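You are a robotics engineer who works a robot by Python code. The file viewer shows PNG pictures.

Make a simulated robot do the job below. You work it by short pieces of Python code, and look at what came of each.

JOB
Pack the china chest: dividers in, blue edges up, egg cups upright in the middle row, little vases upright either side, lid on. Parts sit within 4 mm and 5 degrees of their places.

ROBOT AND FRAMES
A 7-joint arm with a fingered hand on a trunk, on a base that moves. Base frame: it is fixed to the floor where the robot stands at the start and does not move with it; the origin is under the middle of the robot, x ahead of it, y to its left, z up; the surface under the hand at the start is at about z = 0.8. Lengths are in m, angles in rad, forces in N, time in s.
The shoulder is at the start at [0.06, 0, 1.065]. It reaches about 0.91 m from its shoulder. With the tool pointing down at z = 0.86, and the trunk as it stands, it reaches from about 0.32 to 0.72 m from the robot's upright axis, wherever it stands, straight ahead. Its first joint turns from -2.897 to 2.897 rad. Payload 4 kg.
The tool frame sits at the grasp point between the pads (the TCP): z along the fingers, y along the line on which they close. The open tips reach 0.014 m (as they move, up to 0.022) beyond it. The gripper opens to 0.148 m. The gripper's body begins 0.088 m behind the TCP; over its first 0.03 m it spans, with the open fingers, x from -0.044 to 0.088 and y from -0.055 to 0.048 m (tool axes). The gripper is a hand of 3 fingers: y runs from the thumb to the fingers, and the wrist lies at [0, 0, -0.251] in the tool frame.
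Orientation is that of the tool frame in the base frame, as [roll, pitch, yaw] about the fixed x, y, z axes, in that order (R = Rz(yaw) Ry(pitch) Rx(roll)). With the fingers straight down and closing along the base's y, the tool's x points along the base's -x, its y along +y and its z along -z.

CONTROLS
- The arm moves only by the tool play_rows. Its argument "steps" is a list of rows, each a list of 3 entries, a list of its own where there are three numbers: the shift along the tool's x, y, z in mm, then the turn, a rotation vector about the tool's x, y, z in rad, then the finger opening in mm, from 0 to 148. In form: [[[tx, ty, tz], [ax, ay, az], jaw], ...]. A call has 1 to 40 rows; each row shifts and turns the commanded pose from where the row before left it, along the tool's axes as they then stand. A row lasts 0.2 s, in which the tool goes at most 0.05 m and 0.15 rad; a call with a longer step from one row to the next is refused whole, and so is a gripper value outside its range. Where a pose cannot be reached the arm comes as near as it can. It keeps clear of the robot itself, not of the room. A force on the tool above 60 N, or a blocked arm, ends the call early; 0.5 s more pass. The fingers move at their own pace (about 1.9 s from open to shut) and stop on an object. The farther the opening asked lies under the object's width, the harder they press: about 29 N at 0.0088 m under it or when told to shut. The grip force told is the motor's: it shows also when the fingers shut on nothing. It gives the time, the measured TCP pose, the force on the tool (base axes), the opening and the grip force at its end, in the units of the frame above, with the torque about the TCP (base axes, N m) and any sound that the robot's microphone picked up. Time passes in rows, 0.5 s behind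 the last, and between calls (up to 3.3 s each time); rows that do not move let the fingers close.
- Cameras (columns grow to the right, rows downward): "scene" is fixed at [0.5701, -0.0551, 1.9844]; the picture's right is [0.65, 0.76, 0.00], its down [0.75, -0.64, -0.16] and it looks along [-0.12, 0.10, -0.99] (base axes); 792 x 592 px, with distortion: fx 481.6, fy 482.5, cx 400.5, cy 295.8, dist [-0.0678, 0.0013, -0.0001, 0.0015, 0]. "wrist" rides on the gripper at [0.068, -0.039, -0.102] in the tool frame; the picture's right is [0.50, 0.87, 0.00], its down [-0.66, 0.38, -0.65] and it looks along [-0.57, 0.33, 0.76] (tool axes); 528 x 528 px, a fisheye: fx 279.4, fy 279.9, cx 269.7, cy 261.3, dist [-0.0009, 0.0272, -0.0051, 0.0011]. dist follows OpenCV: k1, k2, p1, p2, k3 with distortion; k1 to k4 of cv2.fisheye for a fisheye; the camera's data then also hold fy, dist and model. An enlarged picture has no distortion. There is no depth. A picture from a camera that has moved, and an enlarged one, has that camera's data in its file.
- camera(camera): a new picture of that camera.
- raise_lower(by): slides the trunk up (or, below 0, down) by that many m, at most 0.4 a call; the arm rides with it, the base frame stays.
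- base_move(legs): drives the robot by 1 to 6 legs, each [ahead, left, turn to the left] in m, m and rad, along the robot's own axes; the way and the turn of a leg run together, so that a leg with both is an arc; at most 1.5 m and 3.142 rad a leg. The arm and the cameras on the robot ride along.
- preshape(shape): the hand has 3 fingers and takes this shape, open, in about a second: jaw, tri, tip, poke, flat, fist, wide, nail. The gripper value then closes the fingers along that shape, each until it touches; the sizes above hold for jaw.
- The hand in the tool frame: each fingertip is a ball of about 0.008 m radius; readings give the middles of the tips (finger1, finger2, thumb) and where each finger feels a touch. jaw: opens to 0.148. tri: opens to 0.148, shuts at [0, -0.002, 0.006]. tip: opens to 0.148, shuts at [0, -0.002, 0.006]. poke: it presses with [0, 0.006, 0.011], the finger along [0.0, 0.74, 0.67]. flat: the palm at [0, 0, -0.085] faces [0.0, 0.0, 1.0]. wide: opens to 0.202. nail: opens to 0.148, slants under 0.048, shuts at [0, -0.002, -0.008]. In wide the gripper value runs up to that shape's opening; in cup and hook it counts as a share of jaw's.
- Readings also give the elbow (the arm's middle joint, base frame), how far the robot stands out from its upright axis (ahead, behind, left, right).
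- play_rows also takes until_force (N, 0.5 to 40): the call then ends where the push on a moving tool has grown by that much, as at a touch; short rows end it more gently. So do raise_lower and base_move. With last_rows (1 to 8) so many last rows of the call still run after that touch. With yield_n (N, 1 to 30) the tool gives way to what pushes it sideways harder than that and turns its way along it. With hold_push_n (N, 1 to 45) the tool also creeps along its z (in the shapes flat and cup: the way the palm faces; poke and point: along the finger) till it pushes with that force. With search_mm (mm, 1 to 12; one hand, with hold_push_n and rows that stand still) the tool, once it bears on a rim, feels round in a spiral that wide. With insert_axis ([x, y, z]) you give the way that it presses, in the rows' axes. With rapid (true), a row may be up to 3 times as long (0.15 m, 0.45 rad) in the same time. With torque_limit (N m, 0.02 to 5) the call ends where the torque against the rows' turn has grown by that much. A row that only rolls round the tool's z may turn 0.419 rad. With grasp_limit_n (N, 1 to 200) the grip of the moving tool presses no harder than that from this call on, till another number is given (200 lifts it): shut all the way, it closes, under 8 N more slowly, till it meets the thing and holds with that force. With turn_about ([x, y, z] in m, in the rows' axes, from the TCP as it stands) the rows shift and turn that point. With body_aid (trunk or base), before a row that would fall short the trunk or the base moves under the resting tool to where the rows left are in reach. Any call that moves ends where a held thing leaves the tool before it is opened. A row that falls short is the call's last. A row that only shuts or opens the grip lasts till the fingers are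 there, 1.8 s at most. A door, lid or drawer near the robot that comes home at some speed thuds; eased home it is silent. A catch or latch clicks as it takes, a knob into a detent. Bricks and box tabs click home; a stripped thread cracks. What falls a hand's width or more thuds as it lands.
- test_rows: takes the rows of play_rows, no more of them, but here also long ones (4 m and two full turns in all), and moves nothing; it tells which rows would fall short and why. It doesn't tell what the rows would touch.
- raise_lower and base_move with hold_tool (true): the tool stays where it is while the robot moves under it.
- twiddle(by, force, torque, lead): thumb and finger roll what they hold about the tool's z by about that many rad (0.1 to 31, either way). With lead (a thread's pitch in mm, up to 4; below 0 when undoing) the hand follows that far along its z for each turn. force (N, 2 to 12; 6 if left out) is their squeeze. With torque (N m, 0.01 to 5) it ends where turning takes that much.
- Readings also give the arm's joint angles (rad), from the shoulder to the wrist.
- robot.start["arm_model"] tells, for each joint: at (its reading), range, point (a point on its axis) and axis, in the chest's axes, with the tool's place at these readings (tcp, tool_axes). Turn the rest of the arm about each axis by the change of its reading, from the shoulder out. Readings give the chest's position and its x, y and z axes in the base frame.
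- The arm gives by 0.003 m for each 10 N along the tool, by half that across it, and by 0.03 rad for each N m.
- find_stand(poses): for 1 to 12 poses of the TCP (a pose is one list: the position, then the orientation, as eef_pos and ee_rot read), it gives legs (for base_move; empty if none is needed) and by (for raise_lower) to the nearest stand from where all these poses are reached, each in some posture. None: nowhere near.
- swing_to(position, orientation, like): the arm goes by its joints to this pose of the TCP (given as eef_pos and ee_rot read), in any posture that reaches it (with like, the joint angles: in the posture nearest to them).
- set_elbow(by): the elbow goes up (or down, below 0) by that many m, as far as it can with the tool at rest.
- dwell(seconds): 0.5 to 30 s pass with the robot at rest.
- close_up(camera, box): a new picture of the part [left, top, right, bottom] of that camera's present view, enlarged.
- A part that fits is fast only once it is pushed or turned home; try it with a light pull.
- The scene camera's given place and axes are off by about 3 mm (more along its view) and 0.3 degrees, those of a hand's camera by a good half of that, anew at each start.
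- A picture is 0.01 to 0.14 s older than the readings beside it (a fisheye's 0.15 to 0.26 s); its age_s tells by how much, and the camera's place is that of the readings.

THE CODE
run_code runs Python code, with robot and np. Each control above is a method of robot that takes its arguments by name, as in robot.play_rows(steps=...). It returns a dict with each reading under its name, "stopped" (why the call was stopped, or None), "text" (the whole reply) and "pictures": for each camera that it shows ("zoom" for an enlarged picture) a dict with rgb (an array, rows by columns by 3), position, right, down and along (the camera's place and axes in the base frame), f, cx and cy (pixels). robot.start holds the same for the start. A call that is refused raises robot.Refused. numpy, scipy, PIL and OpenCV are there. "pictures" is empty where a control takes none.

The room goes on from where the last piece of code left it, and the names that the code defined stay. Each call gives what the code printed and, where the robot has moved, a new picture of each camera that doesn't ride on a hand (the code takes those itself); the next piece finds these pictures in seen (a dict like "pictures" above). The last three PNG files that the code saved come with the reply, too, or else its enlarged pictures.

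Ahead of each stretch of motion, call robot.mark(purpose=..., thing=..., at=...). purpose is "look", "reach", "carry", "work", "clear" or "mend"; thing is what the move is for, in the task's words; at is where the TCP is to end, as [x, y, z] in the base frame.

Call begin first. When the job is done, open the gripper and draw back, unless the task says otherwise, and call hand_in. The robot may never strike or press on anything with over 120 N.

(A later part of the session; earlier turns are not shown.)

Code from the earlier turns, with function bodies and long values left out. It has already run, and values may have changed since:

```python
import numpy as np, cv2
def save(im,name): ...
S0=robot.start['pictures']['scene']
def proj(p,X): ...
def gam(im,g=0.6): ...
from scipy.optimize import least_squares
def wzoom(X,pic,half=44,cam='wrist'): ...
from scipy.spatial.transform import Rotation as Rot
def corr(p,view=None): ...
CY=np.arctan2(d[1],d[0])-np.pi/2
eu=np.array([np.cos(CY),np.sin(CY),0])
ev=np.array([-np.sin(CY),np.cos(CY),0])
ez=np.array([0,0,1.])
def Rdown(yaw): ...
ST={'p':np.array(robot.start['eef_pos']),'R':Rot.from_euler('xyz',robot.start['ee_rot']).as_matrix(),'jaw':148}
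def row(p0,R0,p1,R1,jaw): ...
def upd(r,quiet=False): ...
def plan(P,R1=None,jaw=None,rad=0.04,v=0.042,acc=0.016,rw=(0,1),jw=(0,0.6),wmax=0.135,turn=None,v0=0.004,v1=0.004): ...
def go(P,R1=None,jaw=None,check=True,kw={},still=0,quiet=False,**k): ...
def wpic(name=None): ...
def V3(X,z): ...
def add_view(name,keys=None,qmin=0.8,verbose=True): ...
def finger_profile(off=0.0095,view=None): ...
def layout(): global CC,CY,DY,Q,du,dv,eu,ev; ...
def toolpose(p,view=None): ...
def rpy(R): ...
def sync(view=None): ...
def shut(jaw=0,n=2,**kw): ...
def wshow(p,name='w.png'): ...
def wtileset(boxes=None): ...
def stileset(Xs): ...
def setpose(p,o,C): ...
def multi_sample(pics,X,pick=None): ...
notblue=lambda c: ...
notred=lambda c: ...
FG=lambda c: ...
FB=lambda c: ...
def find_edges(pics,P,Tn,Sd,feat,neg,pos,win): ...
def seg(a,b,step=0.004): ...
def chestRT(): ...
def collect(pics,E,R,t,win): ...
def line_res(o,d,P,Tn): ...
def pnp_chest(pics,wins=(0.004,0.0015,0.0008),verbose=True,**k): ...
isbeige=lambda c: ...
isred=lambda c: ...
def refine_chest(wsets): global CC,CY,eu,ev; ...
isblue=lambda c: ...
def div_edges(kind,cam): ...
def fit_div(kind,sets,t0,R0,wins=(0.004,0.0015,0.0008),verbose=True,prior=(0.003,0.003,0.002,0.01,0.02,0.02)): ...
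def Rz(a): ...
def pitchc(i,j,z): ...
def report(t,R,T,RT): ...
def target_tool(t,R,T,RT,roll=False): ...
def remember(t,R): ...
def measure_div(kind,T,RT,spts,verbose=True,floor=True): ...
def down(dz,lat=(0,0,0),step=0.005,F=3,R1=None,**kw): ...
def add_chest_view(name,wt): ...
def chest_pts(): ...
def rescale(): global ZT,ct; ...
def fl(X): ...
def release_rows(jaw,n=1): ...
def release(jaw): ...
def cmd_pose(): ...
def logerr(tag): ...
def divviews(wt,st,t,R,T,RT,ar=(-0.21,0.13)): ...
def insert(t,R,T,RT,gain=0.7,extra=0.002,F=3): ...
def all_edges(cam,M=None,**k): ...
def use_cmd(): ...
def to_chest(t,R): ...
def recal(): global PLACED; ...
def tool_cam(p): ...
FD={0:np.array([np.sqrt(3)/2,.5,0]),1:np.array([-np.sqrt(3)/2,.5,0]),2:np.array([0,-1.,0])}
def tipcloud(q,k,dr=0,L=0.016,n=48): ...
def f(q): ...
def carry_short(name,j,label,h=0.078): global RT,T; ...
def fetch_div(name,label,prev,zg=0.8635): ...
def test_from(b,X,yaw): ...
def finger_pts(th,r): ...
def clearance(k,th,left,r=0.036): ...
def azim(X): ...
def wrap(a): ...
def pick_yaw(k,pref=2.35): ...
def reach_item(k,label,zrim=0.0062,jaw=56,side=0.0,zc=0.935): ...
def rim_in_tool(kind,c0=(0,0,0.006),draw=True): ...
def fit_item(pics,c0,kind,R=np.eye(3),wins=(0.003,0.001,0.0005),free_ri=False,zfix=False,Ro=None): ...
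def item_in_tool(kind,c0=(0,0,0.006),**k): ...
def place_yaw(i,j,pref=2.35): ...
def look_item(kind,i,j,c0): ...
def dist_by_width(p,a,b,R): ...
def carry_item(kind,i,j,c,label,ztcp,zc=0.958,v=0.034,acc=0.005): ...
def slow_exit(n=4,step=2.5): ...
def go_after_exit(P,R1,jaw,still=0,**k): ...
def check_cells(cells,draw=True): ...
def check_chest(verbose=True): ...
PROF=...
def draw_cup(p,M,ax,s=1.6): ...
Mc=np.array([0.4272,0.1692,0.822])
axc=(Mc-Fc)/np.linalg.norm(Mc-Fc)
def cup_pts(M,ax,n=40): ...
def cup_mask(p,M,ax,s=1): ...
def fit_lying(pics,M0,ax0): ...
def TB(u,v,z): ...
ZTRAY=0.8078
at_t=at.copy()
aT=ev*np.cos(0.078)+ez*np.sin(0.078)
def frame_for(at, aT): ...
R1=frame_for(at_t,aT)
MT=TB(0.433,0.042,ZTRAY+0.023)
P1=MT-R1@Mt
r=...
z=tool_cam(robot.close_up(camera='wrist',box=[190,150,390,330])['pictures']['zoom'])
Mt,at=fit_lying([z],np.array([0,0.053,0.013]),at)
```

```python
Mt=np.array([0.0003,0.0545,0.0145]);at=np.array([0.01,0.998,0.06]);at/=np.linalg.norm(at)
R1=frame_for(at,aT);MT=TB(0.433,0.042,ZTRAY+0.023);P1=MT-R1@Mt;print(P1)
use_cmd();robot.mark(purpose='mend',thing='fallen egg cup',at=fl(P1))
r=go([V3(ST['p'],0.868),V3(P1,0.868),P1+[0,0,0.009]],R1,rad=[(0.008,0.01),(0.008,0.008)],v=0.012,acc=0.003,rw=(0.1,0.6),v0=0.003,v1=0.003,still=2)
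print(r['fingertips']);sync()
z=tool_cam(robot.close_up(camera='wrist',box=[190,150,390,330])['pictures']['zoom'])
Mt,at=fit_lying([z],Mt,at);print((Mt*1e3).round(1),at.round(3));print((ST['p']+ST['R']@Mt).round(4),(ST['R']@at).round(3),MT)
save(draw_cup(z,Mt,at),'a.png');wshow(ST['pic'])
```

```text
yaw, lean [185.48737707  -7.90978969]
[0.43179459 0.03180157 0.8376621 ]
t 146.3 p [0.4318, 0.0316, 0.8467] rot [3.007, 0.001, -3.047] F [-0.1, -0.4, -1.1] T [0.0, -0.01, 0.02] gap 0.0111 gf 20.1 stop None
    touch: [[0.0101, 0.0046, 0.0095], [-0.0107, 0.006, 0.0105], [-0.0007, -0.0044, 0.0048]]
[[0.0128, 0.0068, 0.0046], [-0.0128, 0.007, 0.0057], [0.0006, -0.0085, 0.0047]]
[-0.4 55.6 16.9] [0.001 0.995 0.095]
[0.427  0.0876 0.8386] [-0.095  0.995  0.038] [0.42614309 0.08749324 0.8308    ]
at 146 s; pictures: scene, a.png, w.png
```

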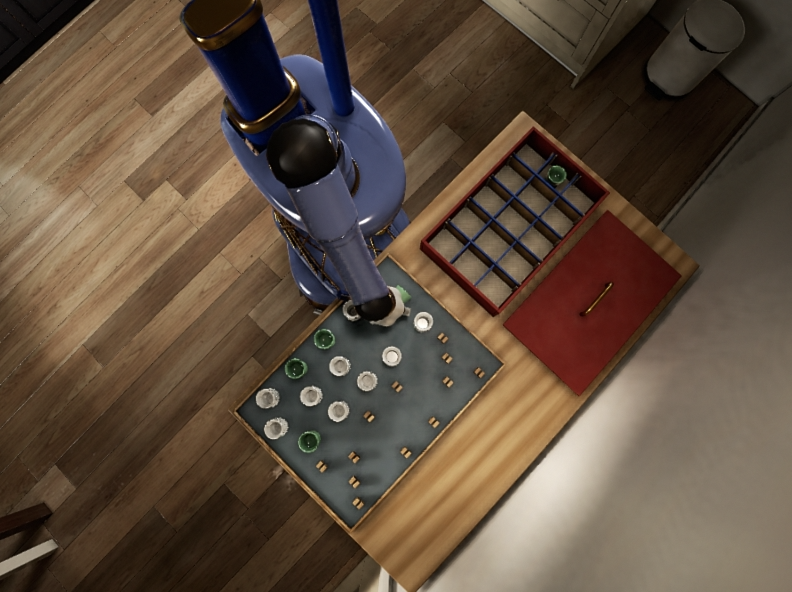

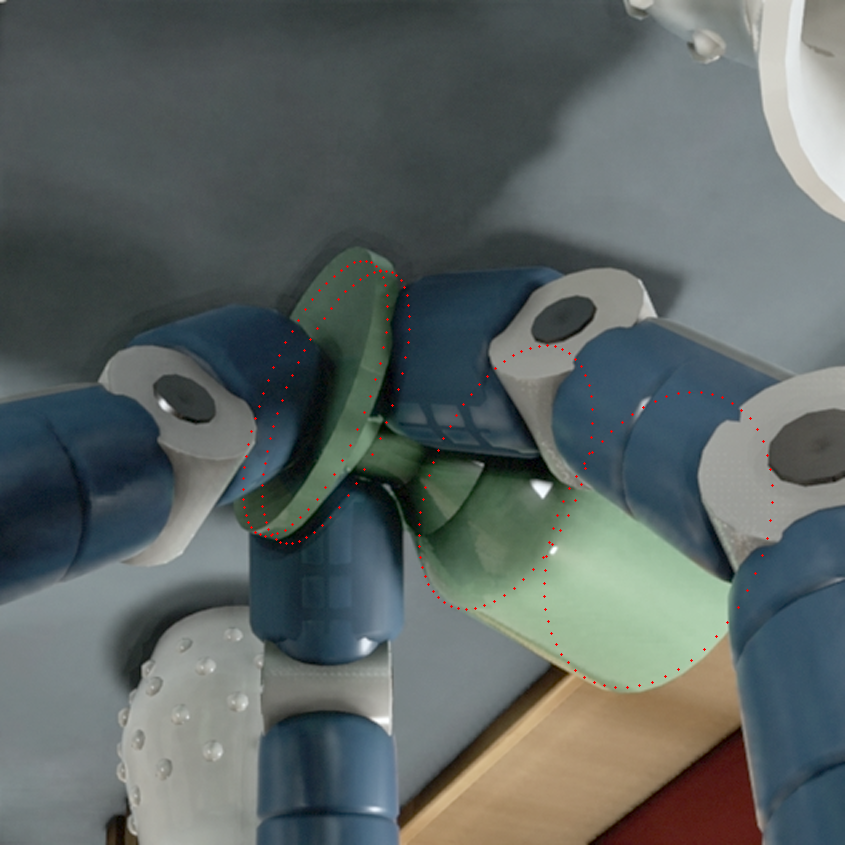

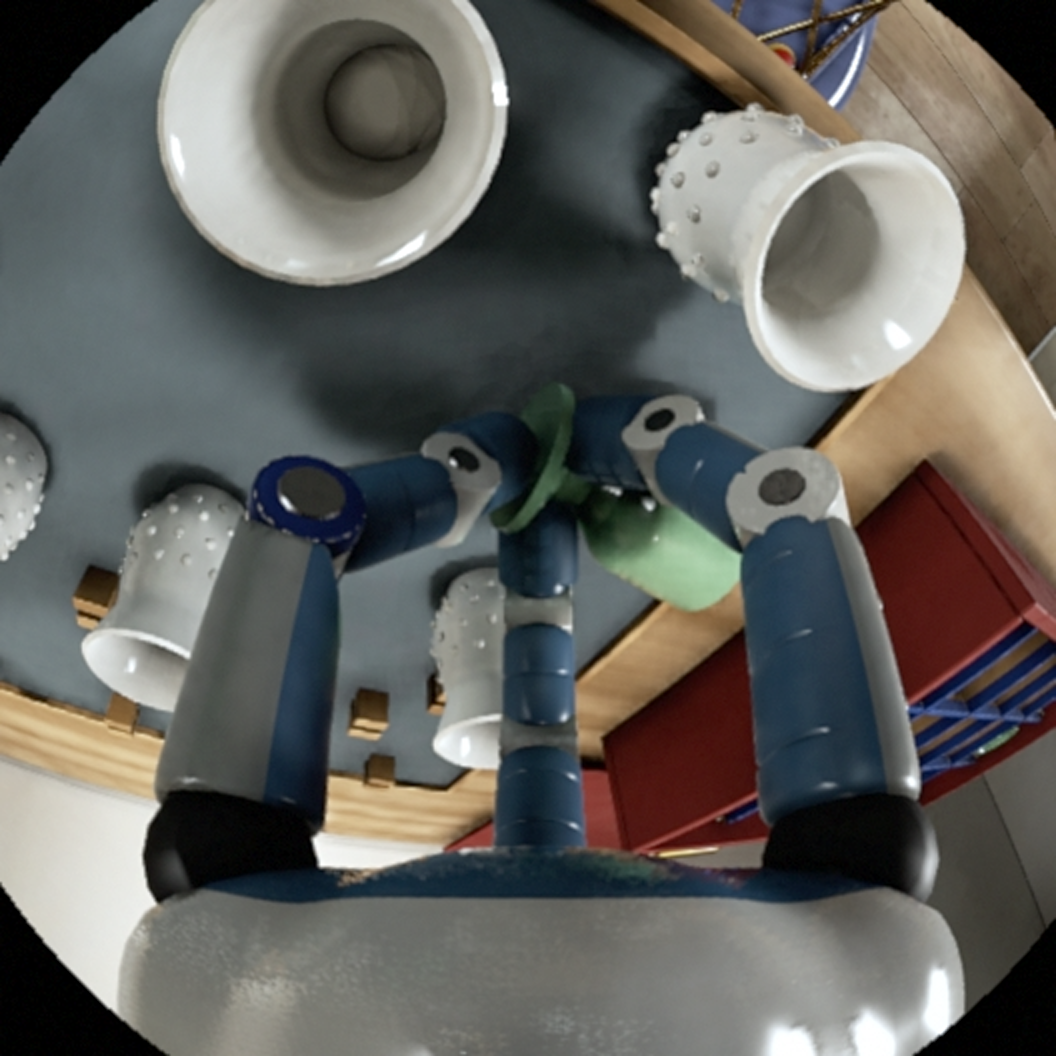

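```python
use_cmd();MT=TB(0.438,0.010,ZTRAY+0.023);dlt=MT-(ST['p']+ST['R']@Mt);print(dlt)
robot.mark(purpose='mend',thing='fallen egg cup',at=fl(ST['p']+dlt))
r=go([ST['p']+V3(dlt,-0.002)],v=0.01,acc=0.003)
use_cmd();r=down(0.010,step=0.002,F=2)
r=release(30);print(r['fingertips']);sync()
z=tool_cam(robot.close_up(camera='wrist',box=[190,150,390,330])['pictures']['zoom'])
Mt,at=fit_lying([z],Mt,at);print((Mt*1e3).round(1),at.round(3));Mw=ST['p']+ST['R']@Mt;aw=ST['R']@at;print(Mw.round(4),aw.round(3),MT)
save(draw_cup(z,Mt,at),'a.png')
```

```text
[ 0.00738279 -0.03294528 -0.00663535]
t 147.6 p [0.4389, -0.0016, 0.8449] rot [3.007, 0.001, -3.045] F [0.1, -0.3, -1.1] T [-0.06, 0.0, 0.01] gap 0.011 gf 19.8 stop None
    touch: [[0.0101, 0.0062, 0.0093], [-0.0098, 0.0056, 0.0098], [-0.0003, -0.0042, 0.0042]]
t 149.3 p [0.44, -0.002, 0.8371] rot [3.009, 0.002, -3.047] F [0.1, 0.5, 1.6] T [-0.01, 0.02, 0.01] gap 0.0113 gf 19.7 stop stopped in row 5: the force on the tool changed by as much as was asked; the commanded pose now lies on the row's line, as far along as the tool got
    touch: [[0.0101, 0.0062, 0.009], [-0.0102, 0.006, 0.0096], [0.0, -0.0042, 0.005]]
t 150.8 p [0.4401, -0.002, 0.8368] rot [3.006, 0.0, -3.046] F [-0.3, 1.3, 0.4] T [-0.02, 0.0, 0.02] gap 0.0301 gf 0.0 stop None
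[[0.0201, 0.0112, 0.0064], [-0.0205, 0.0118, 0.0049], [-0.0002, -0.0231, 0.0066]]
[ 1.2 54.4 15. ] [0.002 0.995 0.097]
[0.4335 0.0543 0.8297] [-0.097  0.995  0.037] [0.43449457 0.05620023 0.8308    ]
at 151 s; pictures: scene, a.png
```

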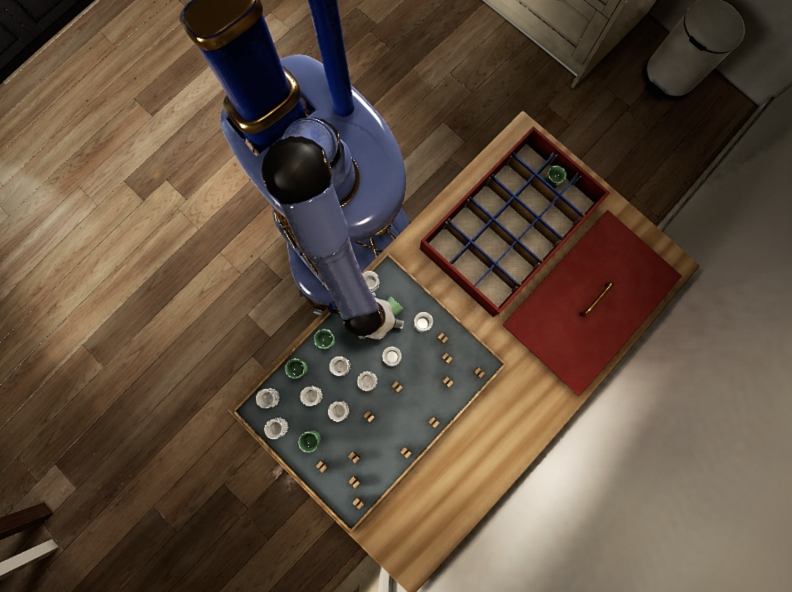

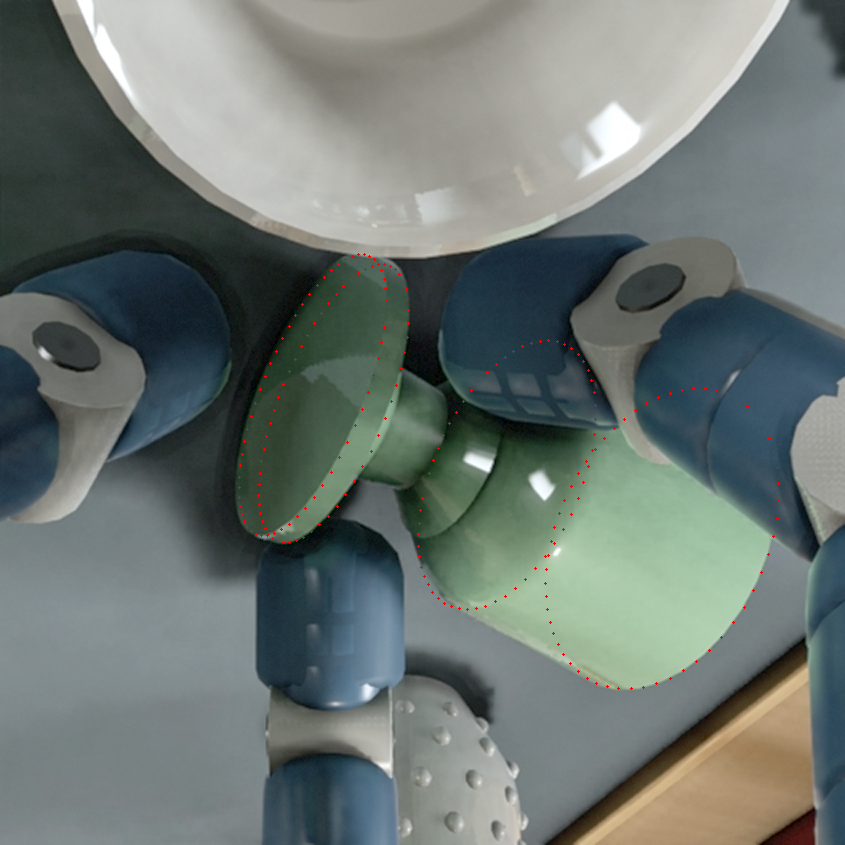

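```python
def Rx(a): return Rot.from_rotvec([a,0,0]).as_matrix()
def grasp_lying(M,a,lam=np.radians(50)):
    az=np.arctan2(a[1],a[0]);R=Rdown(az+np.pi/2)@Rx(lam)
    C=M-a*0.0138-R[:,1]*0.0030     # middle of the three tips
    return C-R[:,2]*0.0058,R
aw=np.r_[aw[:2]/np.linalg.norm(aw[:2])*np.cos(0.07),np.sin(0.07)];Mw[2]=ZTRAY+0.0228
g,R2=grasp_lying(Mw,aw);pre=g-R2[:,2]*0.045;print(g,pre)
for k_ in (0,1,2):
    tp=g+R2@(FD[k_]*0.027+[0,0,0.0058]);dd=(Mw-tp)@aw;print(k_,'d',round(dd*1e3,1),'radial',round(np.linalg.norm(Mw-tp-dd*aw)*1e3,1),'height',round((tp[2]-ZTRAY)*1e3,1))
use_cmd();robot.mark(purpose='mend',thing='fallen egg cup',at=fl(g))
r=go([ST['p']-ST['R'][:,2]*0.03,V3(ST['p'],0.90),V3(pre,0.90)+ev*0.008,pre],R2,54,rad=[0.01,0.02,0.02],v=0.02,acc=0.005,rw=(0.25,0.9),jw=(0.35,0.7),still=2)
print(r['joint angles'],r['elbow']);sync();wshow(ST['pic'])
u_,v_=proj(corr(ST['pic']),Mw-aw*0.025)[0]
z=corr(robot.close_up(camera='wrist',box=[int(u_-80),int(v_-80),int(u_+80),int(v_+80)])['pictures']['zoom'])
M2,a2=fit_lying([z],Mw,aw);print(M2.round(4),a2.round(3),Mw.round(4),aw.round(3));save(draw_cup(z,M2,a2),'a.png')
```

```text
[0.43460634 0.04305714 0.83566109] [0.43125302 0.07736565 0.86458653]
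0 d 7.6 radial 24.9 height 13.8
1 d 7.6 radial 24.9 height 13.8
2 d 31.4 radial 24.3 height 44.8
t 154.0 p [0.4313, 0.0769, 0.8641] rot [-2.264, 0.001, -3.039] F [0.1, 0.4, 0.4] T [0.02, -0.01, -0.01] gap 0.0535 gf 0.0 stop None
[-0.433, 0.592, 0.037, 2.264, -1.031, 1.023, -0.307] [0.3, 0.2068, 1.3239]
[0.433  0.0562 0.8276] [-0.089  0.996  0.022] [0.4335 0.0543 0.8306] [-0.097  0.993  0.07 ]
at 154 s; pictures: scene, w.png, a.png
```

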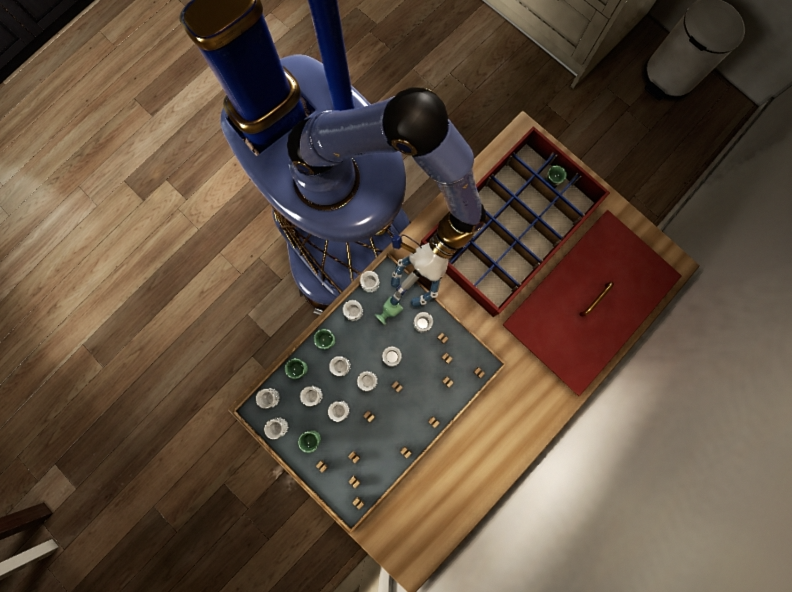

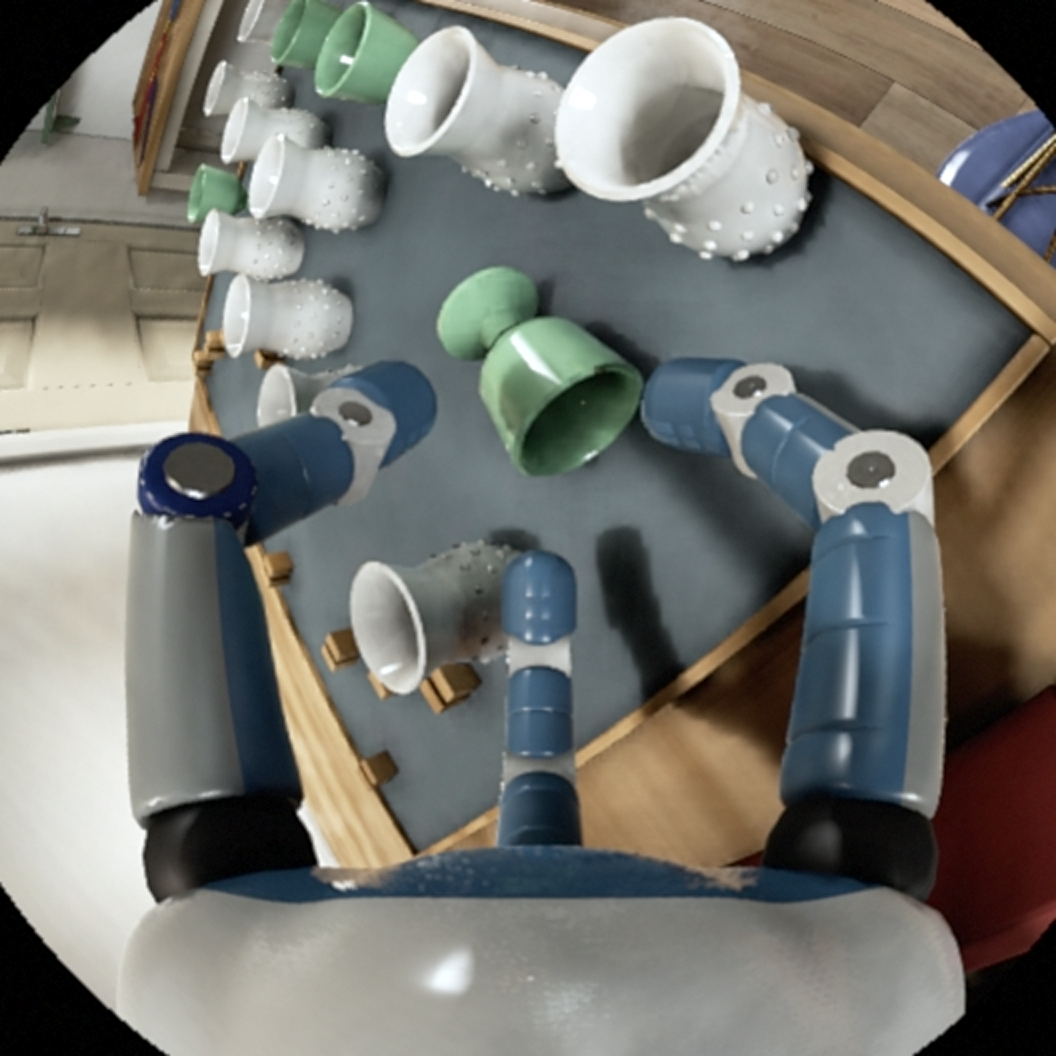

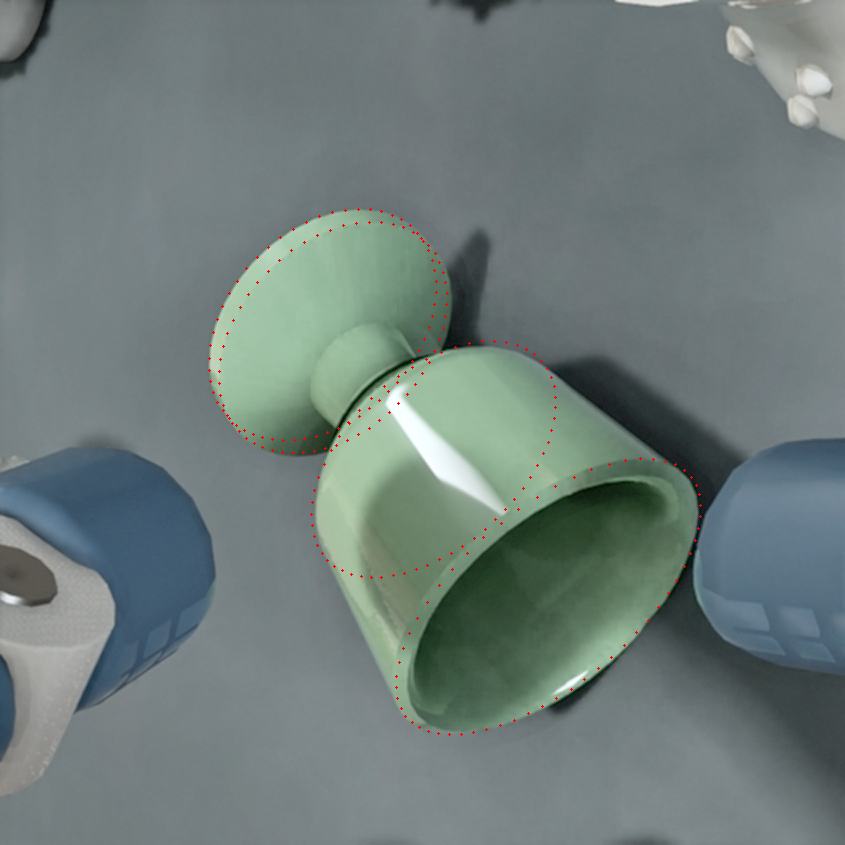

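```python
import inspect
p=sync()
print(ST['p'],rpy(ST['R']), cmd_pose()[0], PROF)
pc=corr(p)
zz=corr(wzoom(Mw-aw*0.025,pc,110))
sz=corr(wzoom(Mw-aw*0.025,corr(S0),66,'scene'))
save(gam(p['rgb']),'a.png');save(draw_cup(zz,Mw,aw),'b.png');save(draw_cup(sz,Mw,aw,1.0),'c.png')
print(g,R2)
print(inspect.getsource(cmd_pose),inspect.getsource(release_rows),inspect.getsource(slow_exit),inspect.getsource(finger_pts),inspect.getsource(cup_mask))
```

```text
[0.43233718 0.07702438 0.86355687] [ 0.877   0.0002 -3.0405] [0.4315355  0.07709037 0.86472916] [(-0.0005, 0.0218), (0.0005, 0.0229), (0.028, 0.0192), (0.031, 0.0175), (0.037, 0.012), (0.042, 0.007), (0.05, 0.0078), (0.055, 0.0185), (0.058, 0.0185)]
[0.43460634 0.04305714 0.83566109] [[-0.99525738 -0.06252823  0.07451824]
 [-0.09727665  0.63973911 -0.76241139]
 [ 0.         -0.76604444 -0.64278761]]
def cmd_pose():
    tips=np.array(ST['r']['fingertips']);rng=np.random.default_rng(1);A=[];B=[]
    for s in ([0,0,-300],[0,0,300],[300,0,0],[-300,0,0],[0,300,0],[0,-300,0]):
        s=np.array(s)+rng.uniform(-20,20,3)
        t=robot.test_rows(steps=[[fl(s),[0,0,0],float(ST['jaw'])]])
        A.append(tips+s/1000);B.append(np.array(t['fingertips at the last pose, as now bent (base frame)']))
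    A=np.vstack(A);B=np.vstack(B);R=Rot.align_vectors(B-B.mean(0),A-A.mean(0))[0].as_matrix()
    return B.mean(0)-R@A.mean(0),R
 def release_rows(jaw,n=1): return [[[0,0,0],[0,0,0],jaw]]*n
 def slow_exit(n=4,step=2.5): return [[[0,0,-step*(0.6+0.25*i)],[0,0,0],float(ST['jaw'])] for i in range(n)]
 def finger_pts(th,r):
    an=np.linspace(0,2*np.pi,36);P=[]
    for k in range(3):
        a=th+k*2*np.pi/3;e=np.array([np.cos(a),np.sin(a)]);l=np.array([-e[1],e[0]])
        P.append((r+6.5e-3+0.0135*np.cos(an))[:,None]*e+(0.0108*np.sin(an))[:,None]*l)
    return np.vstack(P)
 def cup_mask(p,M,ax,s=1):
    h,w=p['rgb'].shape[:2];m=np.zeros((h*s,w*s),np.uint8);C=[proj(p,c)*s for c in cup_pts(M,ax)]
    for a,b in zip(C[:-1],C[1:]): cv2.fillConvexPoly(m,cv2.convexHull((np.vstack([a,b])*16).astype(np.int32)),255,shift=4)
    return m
at 154 s; pictures: scene, a.png, b.png, c.png
```

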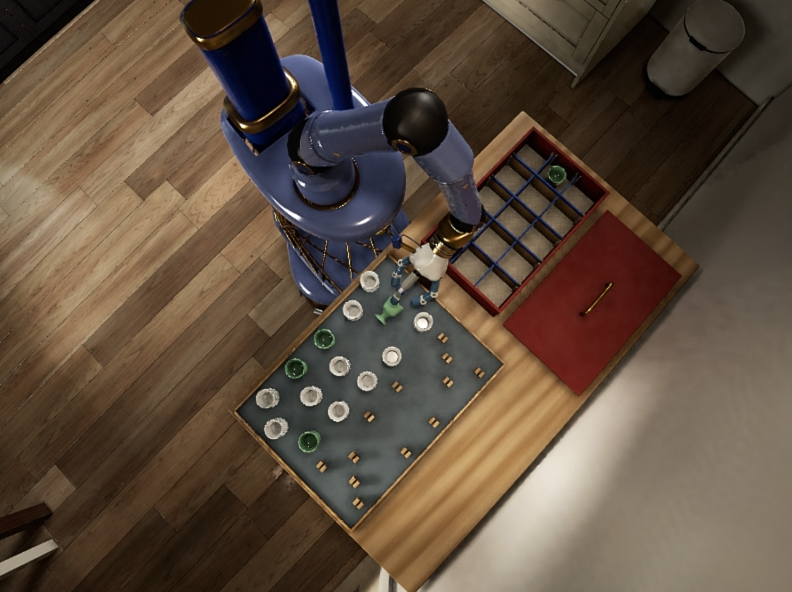

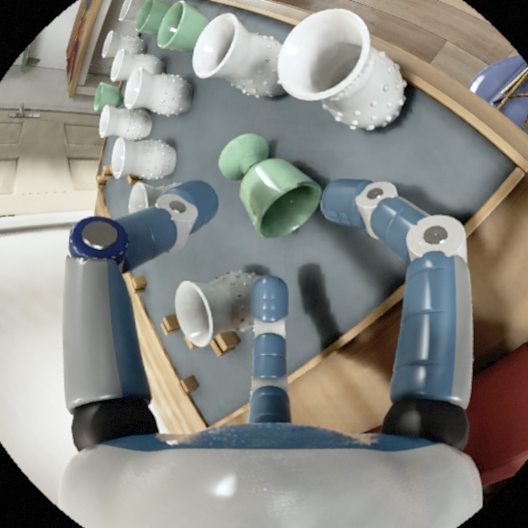

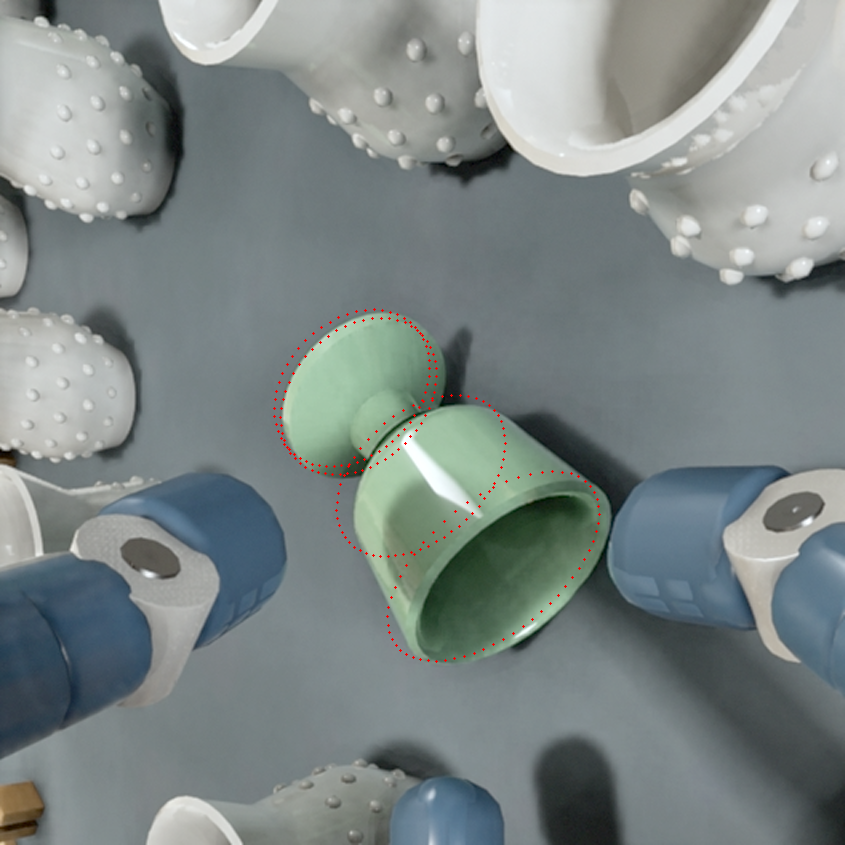

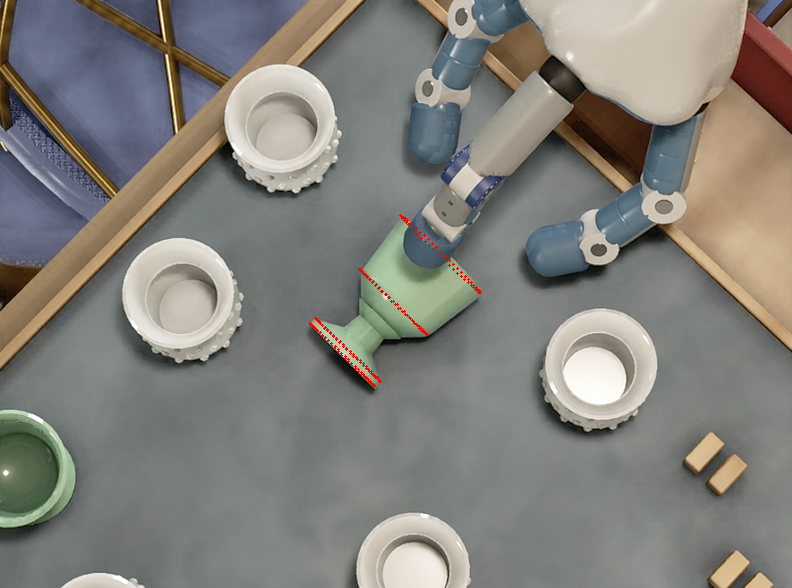

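```python
use_cmd()
g=np.array([0.4340,0.0458,0.8352])
robot.mark(purpose='mend',thing='fallen egg cup',at=fl(g))
r=go([g],R2,v=0.012,acc=0.004,kw=dict(until_force=3),still=1)
p=sync();zz=corr(wzoom(Mw-aw*0.02,corr(p),110));sz=corr(wzoom(Mw-aw*0.025,corr(S0),66,'scene'))
print(r['fingertips'])
save(gam(p['rgb']),'a.png');save(draw_cup(zz,M2,aw),'b.png');save(draw_cup(sz,Mw,aw,1.0),'c.png')
```

```text
t 156.3 p [0.4335, 0.0458, 0.834] rot [-2.266, 0.001, -3.039] F [-0.1, -0.2, -0.5] T [-0.01, -0.01, 0.0] gap 0.0537 gf 0.1 stop None
[[0.031, 0.0176, 0.0058], [-0.0292, 0.0173, 0.0062], [-0.0004, -0.0348, 0.0059]]
at 156 s; pictures: scene, a.png, b.png, c.png
```

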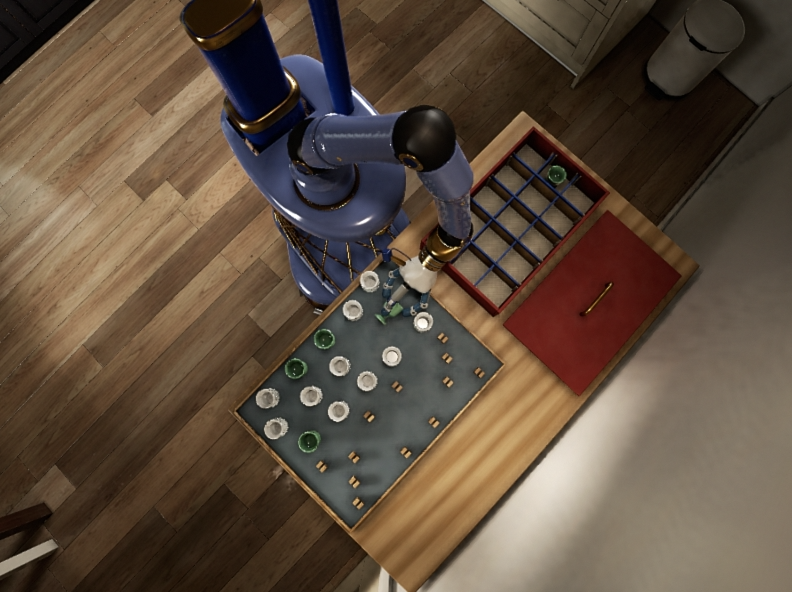

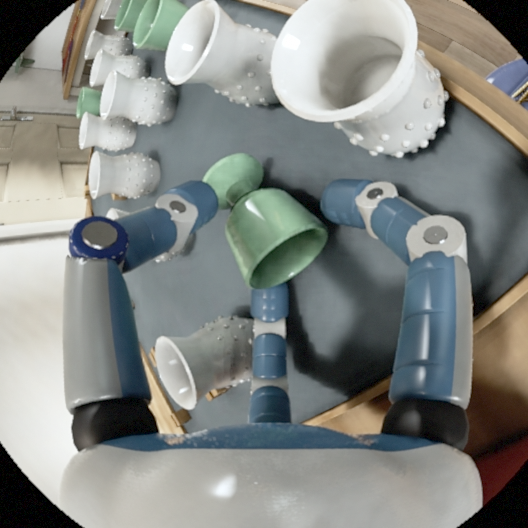

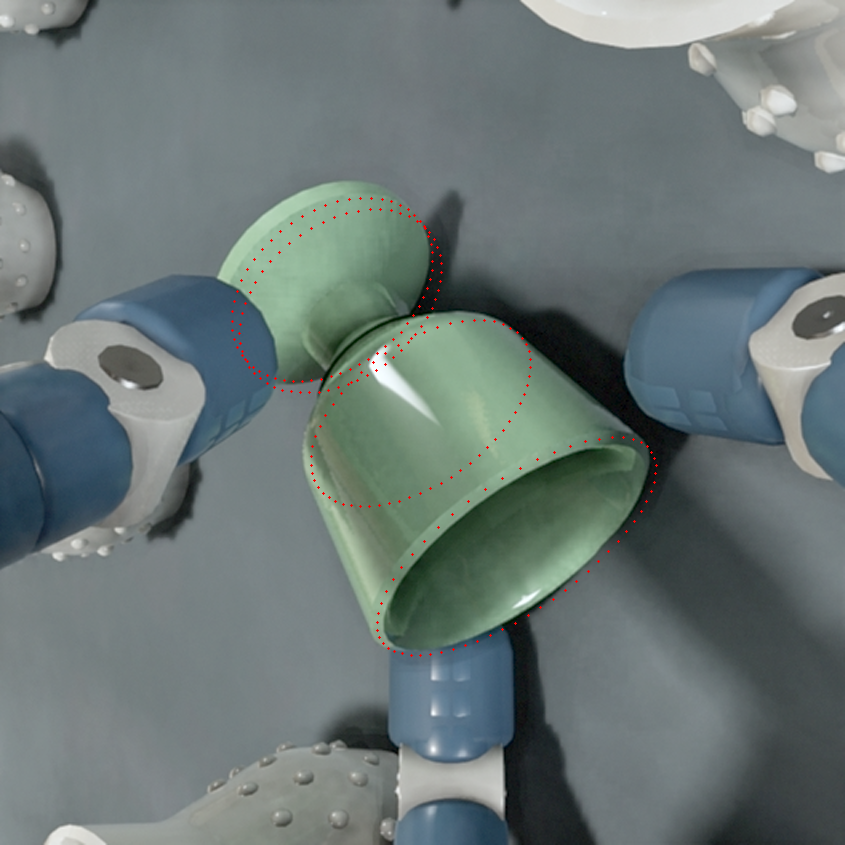

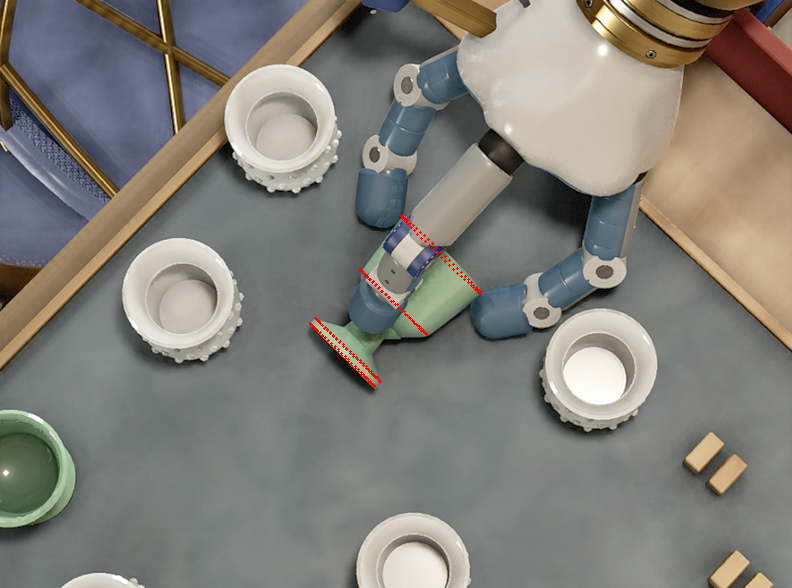

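```python
z1=robot.close_up(camera='wrist',box=[180,130,360,310])['pictures']['zoom'];zt=tool_cam(z1)
M0=ST['R'].T@(M2-ST['p']);a0=ST['R'].T@aw
Mt,at=fit_lying([zt],M0,a0);print(M0*1e3,a0,Mt*1e3,at)
def contacts(Mt,at,rt=0.0048):
    dd=np.array([p_[0] for p_ in PROF]);rr=np.array([p_[1] for p_ in PROF])
    for nm,e in (('f1',np.array([0.866,0.5,0])),('f2',np.array([-0.866,0.5,0])),('th',np.array([0,-1.,0]))):
        for r_ in np.arange(0.036,0,-0.0002):
            X=e*r_+[0,0,0.0058];d=-(X-Mt)@at;rho=np.linalg.norm(X-Mt+at*d)
            ds=np.linspace(dd[0],dd[-1],300);dist=np.hypot(ds-d,np.interp(ds,dd,rr)-rho)
            if dist.min()<rt: print(nm,'r',round(r_*1e3,1),'tip d',round(d*1e3,1),'contact d',round(ds[dist.argmin()]*1e3,1));break
contacts(Mt,at)
save(draw_cup(zt,Mt,at),'b.png')
```

```text
[-1.42706184 13.07099984 -2.7054105 ] [-0.00320914  0.584164   -0.8116293 ] [-0.25377142 11.57201311 -3.90449715] [-0.01823118  0.61536848 -0.78802872]
f1 r 29.4 tip d 6.2 contact d 5.6
f2 r 29.8 tip d 5.1 contact d 4.6
th r 25.4 tip d 30.4 contact d 28.1
at 156 s; pictures: b.png
```

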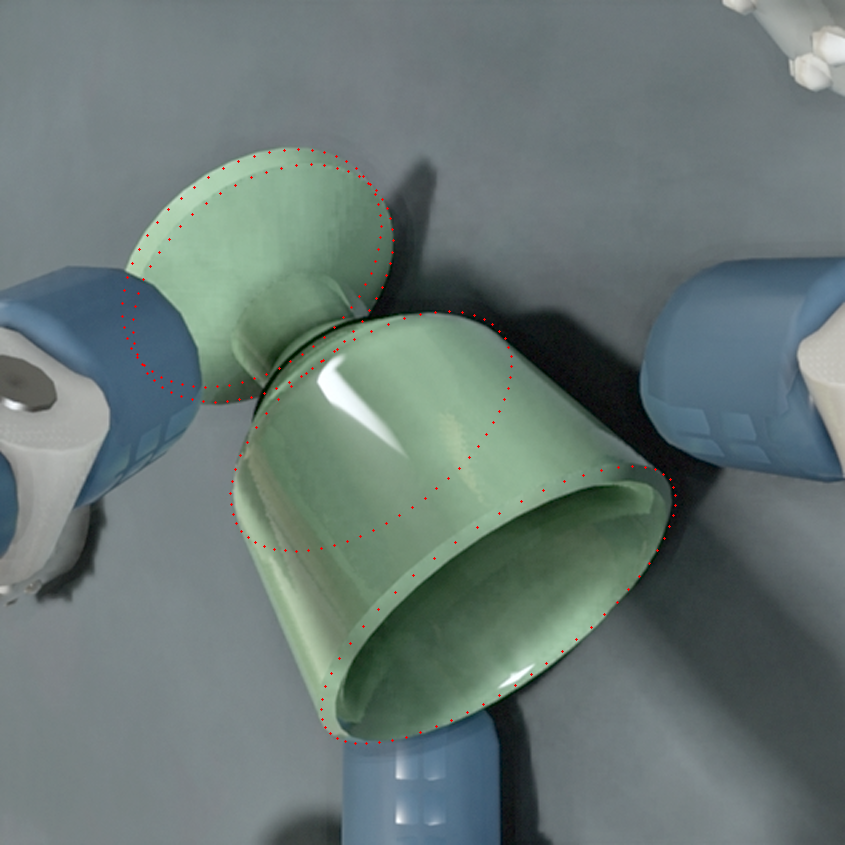

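```python
r=shut(0,3,grasp_limit_n=15)
print(r['fingertips'])
p=sync()
z1=robot.close_up(camera='wrist',box=[180,130,360,310])['pictures']['zoom'];zt=tool_cam(z1)
Mt,at=fit_lying([zt],Mt,at);print(Mt*1e3,at);contacts(Mt,at)
sz=corr(wzoom(Mw-aw*0.025,corr(S0),66,'scene'))
save(draw_cup(zt,Mt,at),'b.png');save(draw_cup(sz,Mw,aw,1.0),'c.png')
```

```text
t 157.9 p [0.4335, 0.0456, 0.8342] rot [-2.262, 0.0, -3.04] F [0.2, -0.2, 1.3] T [-0.1, -0.01, -0.01] gap 0.0391 gf 14.9 stop None
    touch: [[0.0205, 0.0142, 0.0051], [-0.0211, 0.0134, 0.0054], [0.0007, -0.0188, 0.0089]]
[[0.0256, 0.0147, 0.0064], [-0.0256, 0.0136, 0.0059], [-0.0001, -0.0227, 0.0044]]
[ 1.09102912 11.61041613 -4.83070429] [-0.01135398  0.62098755 -0.78373819]
f1 r 30.4 tip d 6.4 contact d 5.8
f2 r 28.0 tip d 6.6 contact d 6.0
th r 25.6 tip d 31.4 contact d 29.0
at 158 s; pictures: scene, b.png, c.png
```

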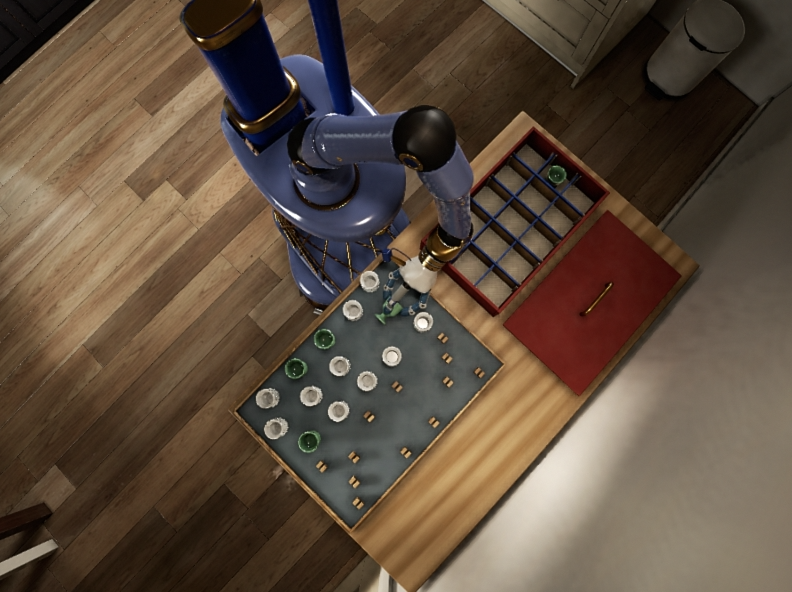

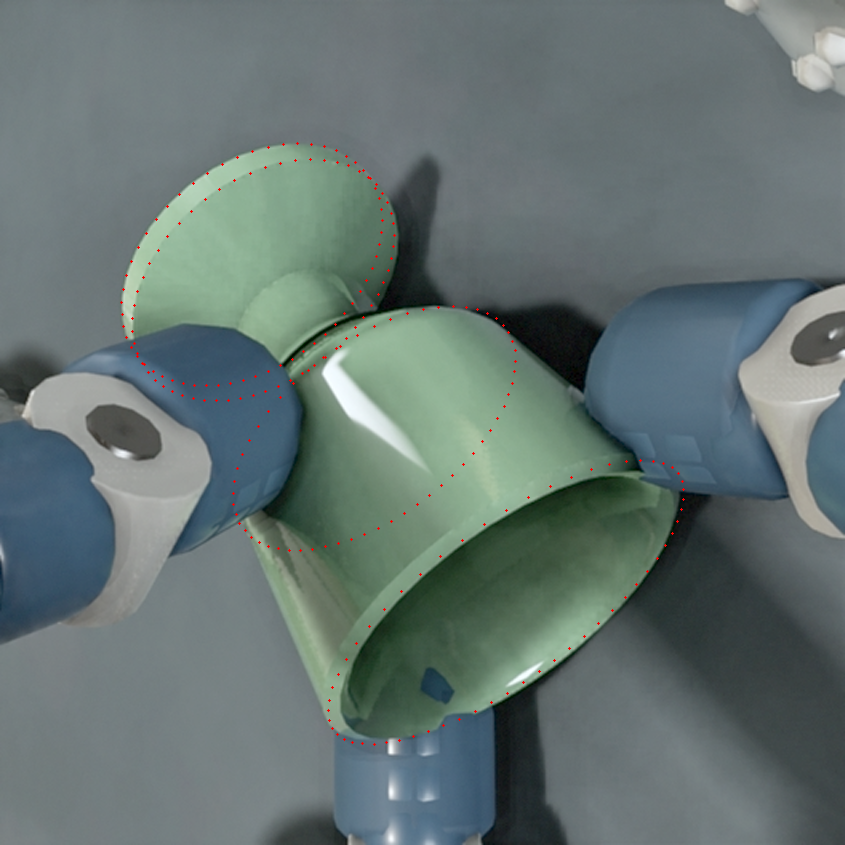

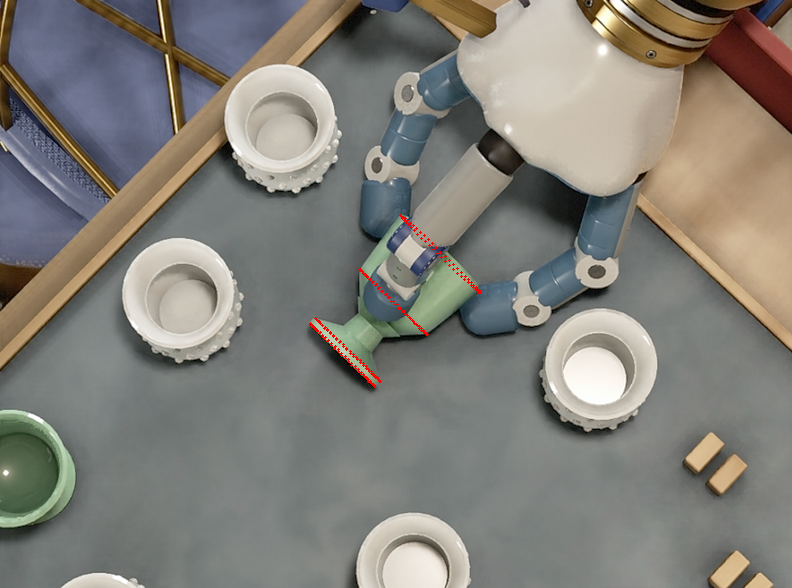

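```python
use_cmd();p0,R0=ST['p'].copy(),ST['R'].copy()
Mt0=Mt-np.array([0.0012,0,0])
Rf=frame_for(at,ez) if False else None
# upright frame with the same heading
f=lambda q:(R0@Rot.from_rotvec([q[0],q[1],0]).as_matrix())@at-ez
q=least_squares(f,[-1.5,0]).x;print(q)
Rf=R0@Rot.from_rotvec([q[0],q[1],0]).as_matrix();print(Rf.round(3),Rf@at)
CP=np.vstack(cup_pts(Mt0,at))
low=lambda R:(CP@R.T)[:,2].min()
z0=p0[2]+low(R0);print('lowest now',z0)
axis_xy=TB(0.437,0.0,0)[:2];print(axis_xy)
pf=V3(axis_xy-(Rf@Mt0)[:2],z0+0.008-low(Rf));print(pf)
n=18;rows=[];pp,RR=p0,R0;rv=np.array([q[0],q[1],0])
for k in range(1,n+1):
    s=k/n;u=np.clip((s-0.08)/0.92,0,1);u=3*u*u-2*u**3
    Rk=R0@Rot.from_rotvec(rv*u).as_matrix();xy=p0[:2]+(pf[:2]-p0[:2])*u
    pk=V3(xy,z0+0.008*min(1,k/3)-low(Rk));rows.append(row(pp,RR,pk,Rk,0));pp,RR=pk,Rk
    if k%3==0: print(pk.round(4))
rows+=[[[0,0,0],[0,0,0],0]]*2
print(robot.test_rows(steps=rows)['text'][:300])
for nm,X in (('cam',[0.068,-0.039,-0.102]),('thumb knuckle',[0,-0.065,-0.035]),('palm',[0,-0.055,-0.09]),('wrist',[0,0,-0.251])): print(nm,(pf+Rf@X).round(3))
```

```text
[-1.54258698 -0.01364193]
[[-0.995 -0.084 -0.052]
 [-0.099  0.779  0.619]
 [-0.011  0.621 -0.784]] [-0. -0.  1.]
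lowest now 0.8061871923106975
[0.43455624 0.04615054]
[0.43517388 0.04008176 0.86119002]
[0.434  0.0458 0.8424]
[0.4342 0.0449 0.8521]
[0.4345 0.0434 0.8633]
[0.4348 0.0418 0.8672]
[0.4351 0.0406 0.864 ]
[0.4352 0.0401 0.8612]
every row is in reach
fingertips at the last pose, as now bent (base frame): [[0.408, 0.052, 0.865], [0.46, 0.057, 0.865], [0.437, 0.025, 0.843]]
cam [ 0.376 -0.06   0.916]
thumb knuckle [ 0.442 -0.032  0.848]
palm [ 0.445 -0.058  0.898]
wrist [ 0.448 -0.115  1.058]
at 158 s; pictures: scene
```

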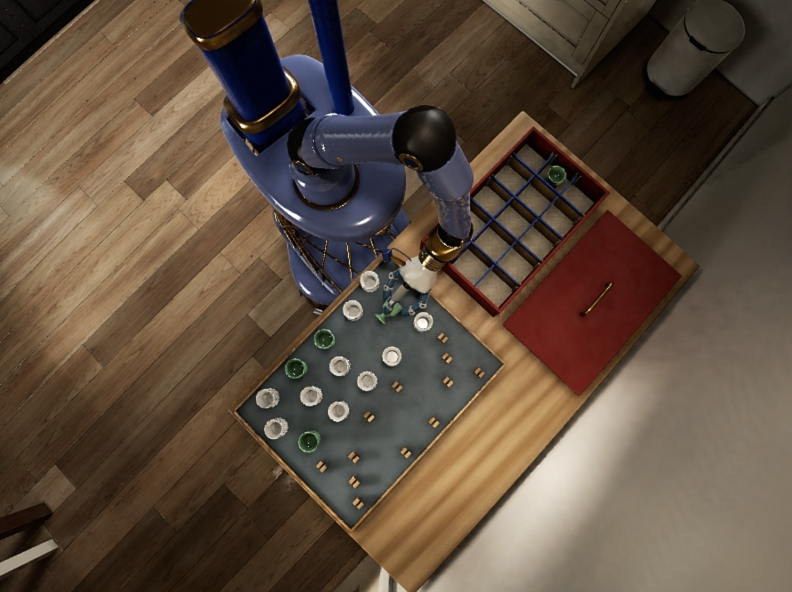

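```python
def ray(p,u,v):
    d=np.array(p['along'])+np.array(p['right'])*(u-p['cx'])/p['f']+np.array(p['down'])*(v-p['cy'])/p['f'];return np.array(p['position']),d
pm,Rm=ST['p']+[0,0,0],ST['R']
for nm,e,pts in (('f1',np.array([0.866,0.5,0]),[(383,213),(378,163),(408,92)]),('f2',np.array([-0.866,0.5,0]),[(487,310),(530,312),(603,272)])):
    nrm=Rm@np.cross(e,[0,0,1])
    for u,v in pts:
        o,d=ray(sz,u,v);t=((pm-o)@nrm)/(d@nrm);X=Rm.T@(o+t*d-pm);print(nm,'radial',round(X@e*1e3,1),'z',round(X[2]*1e3,1))
```

```text
f1 radial 34.6 z 8.0
f1 radial 53.5 z -2.0
f1 radial 64.6 z -34.1
f2 radial 34.0 z 6.6
f2 radial 49.3 z -2.3
f2 radial 62.2 z -37.0
at 158 s; pictures: none, as the robot has not moved
```

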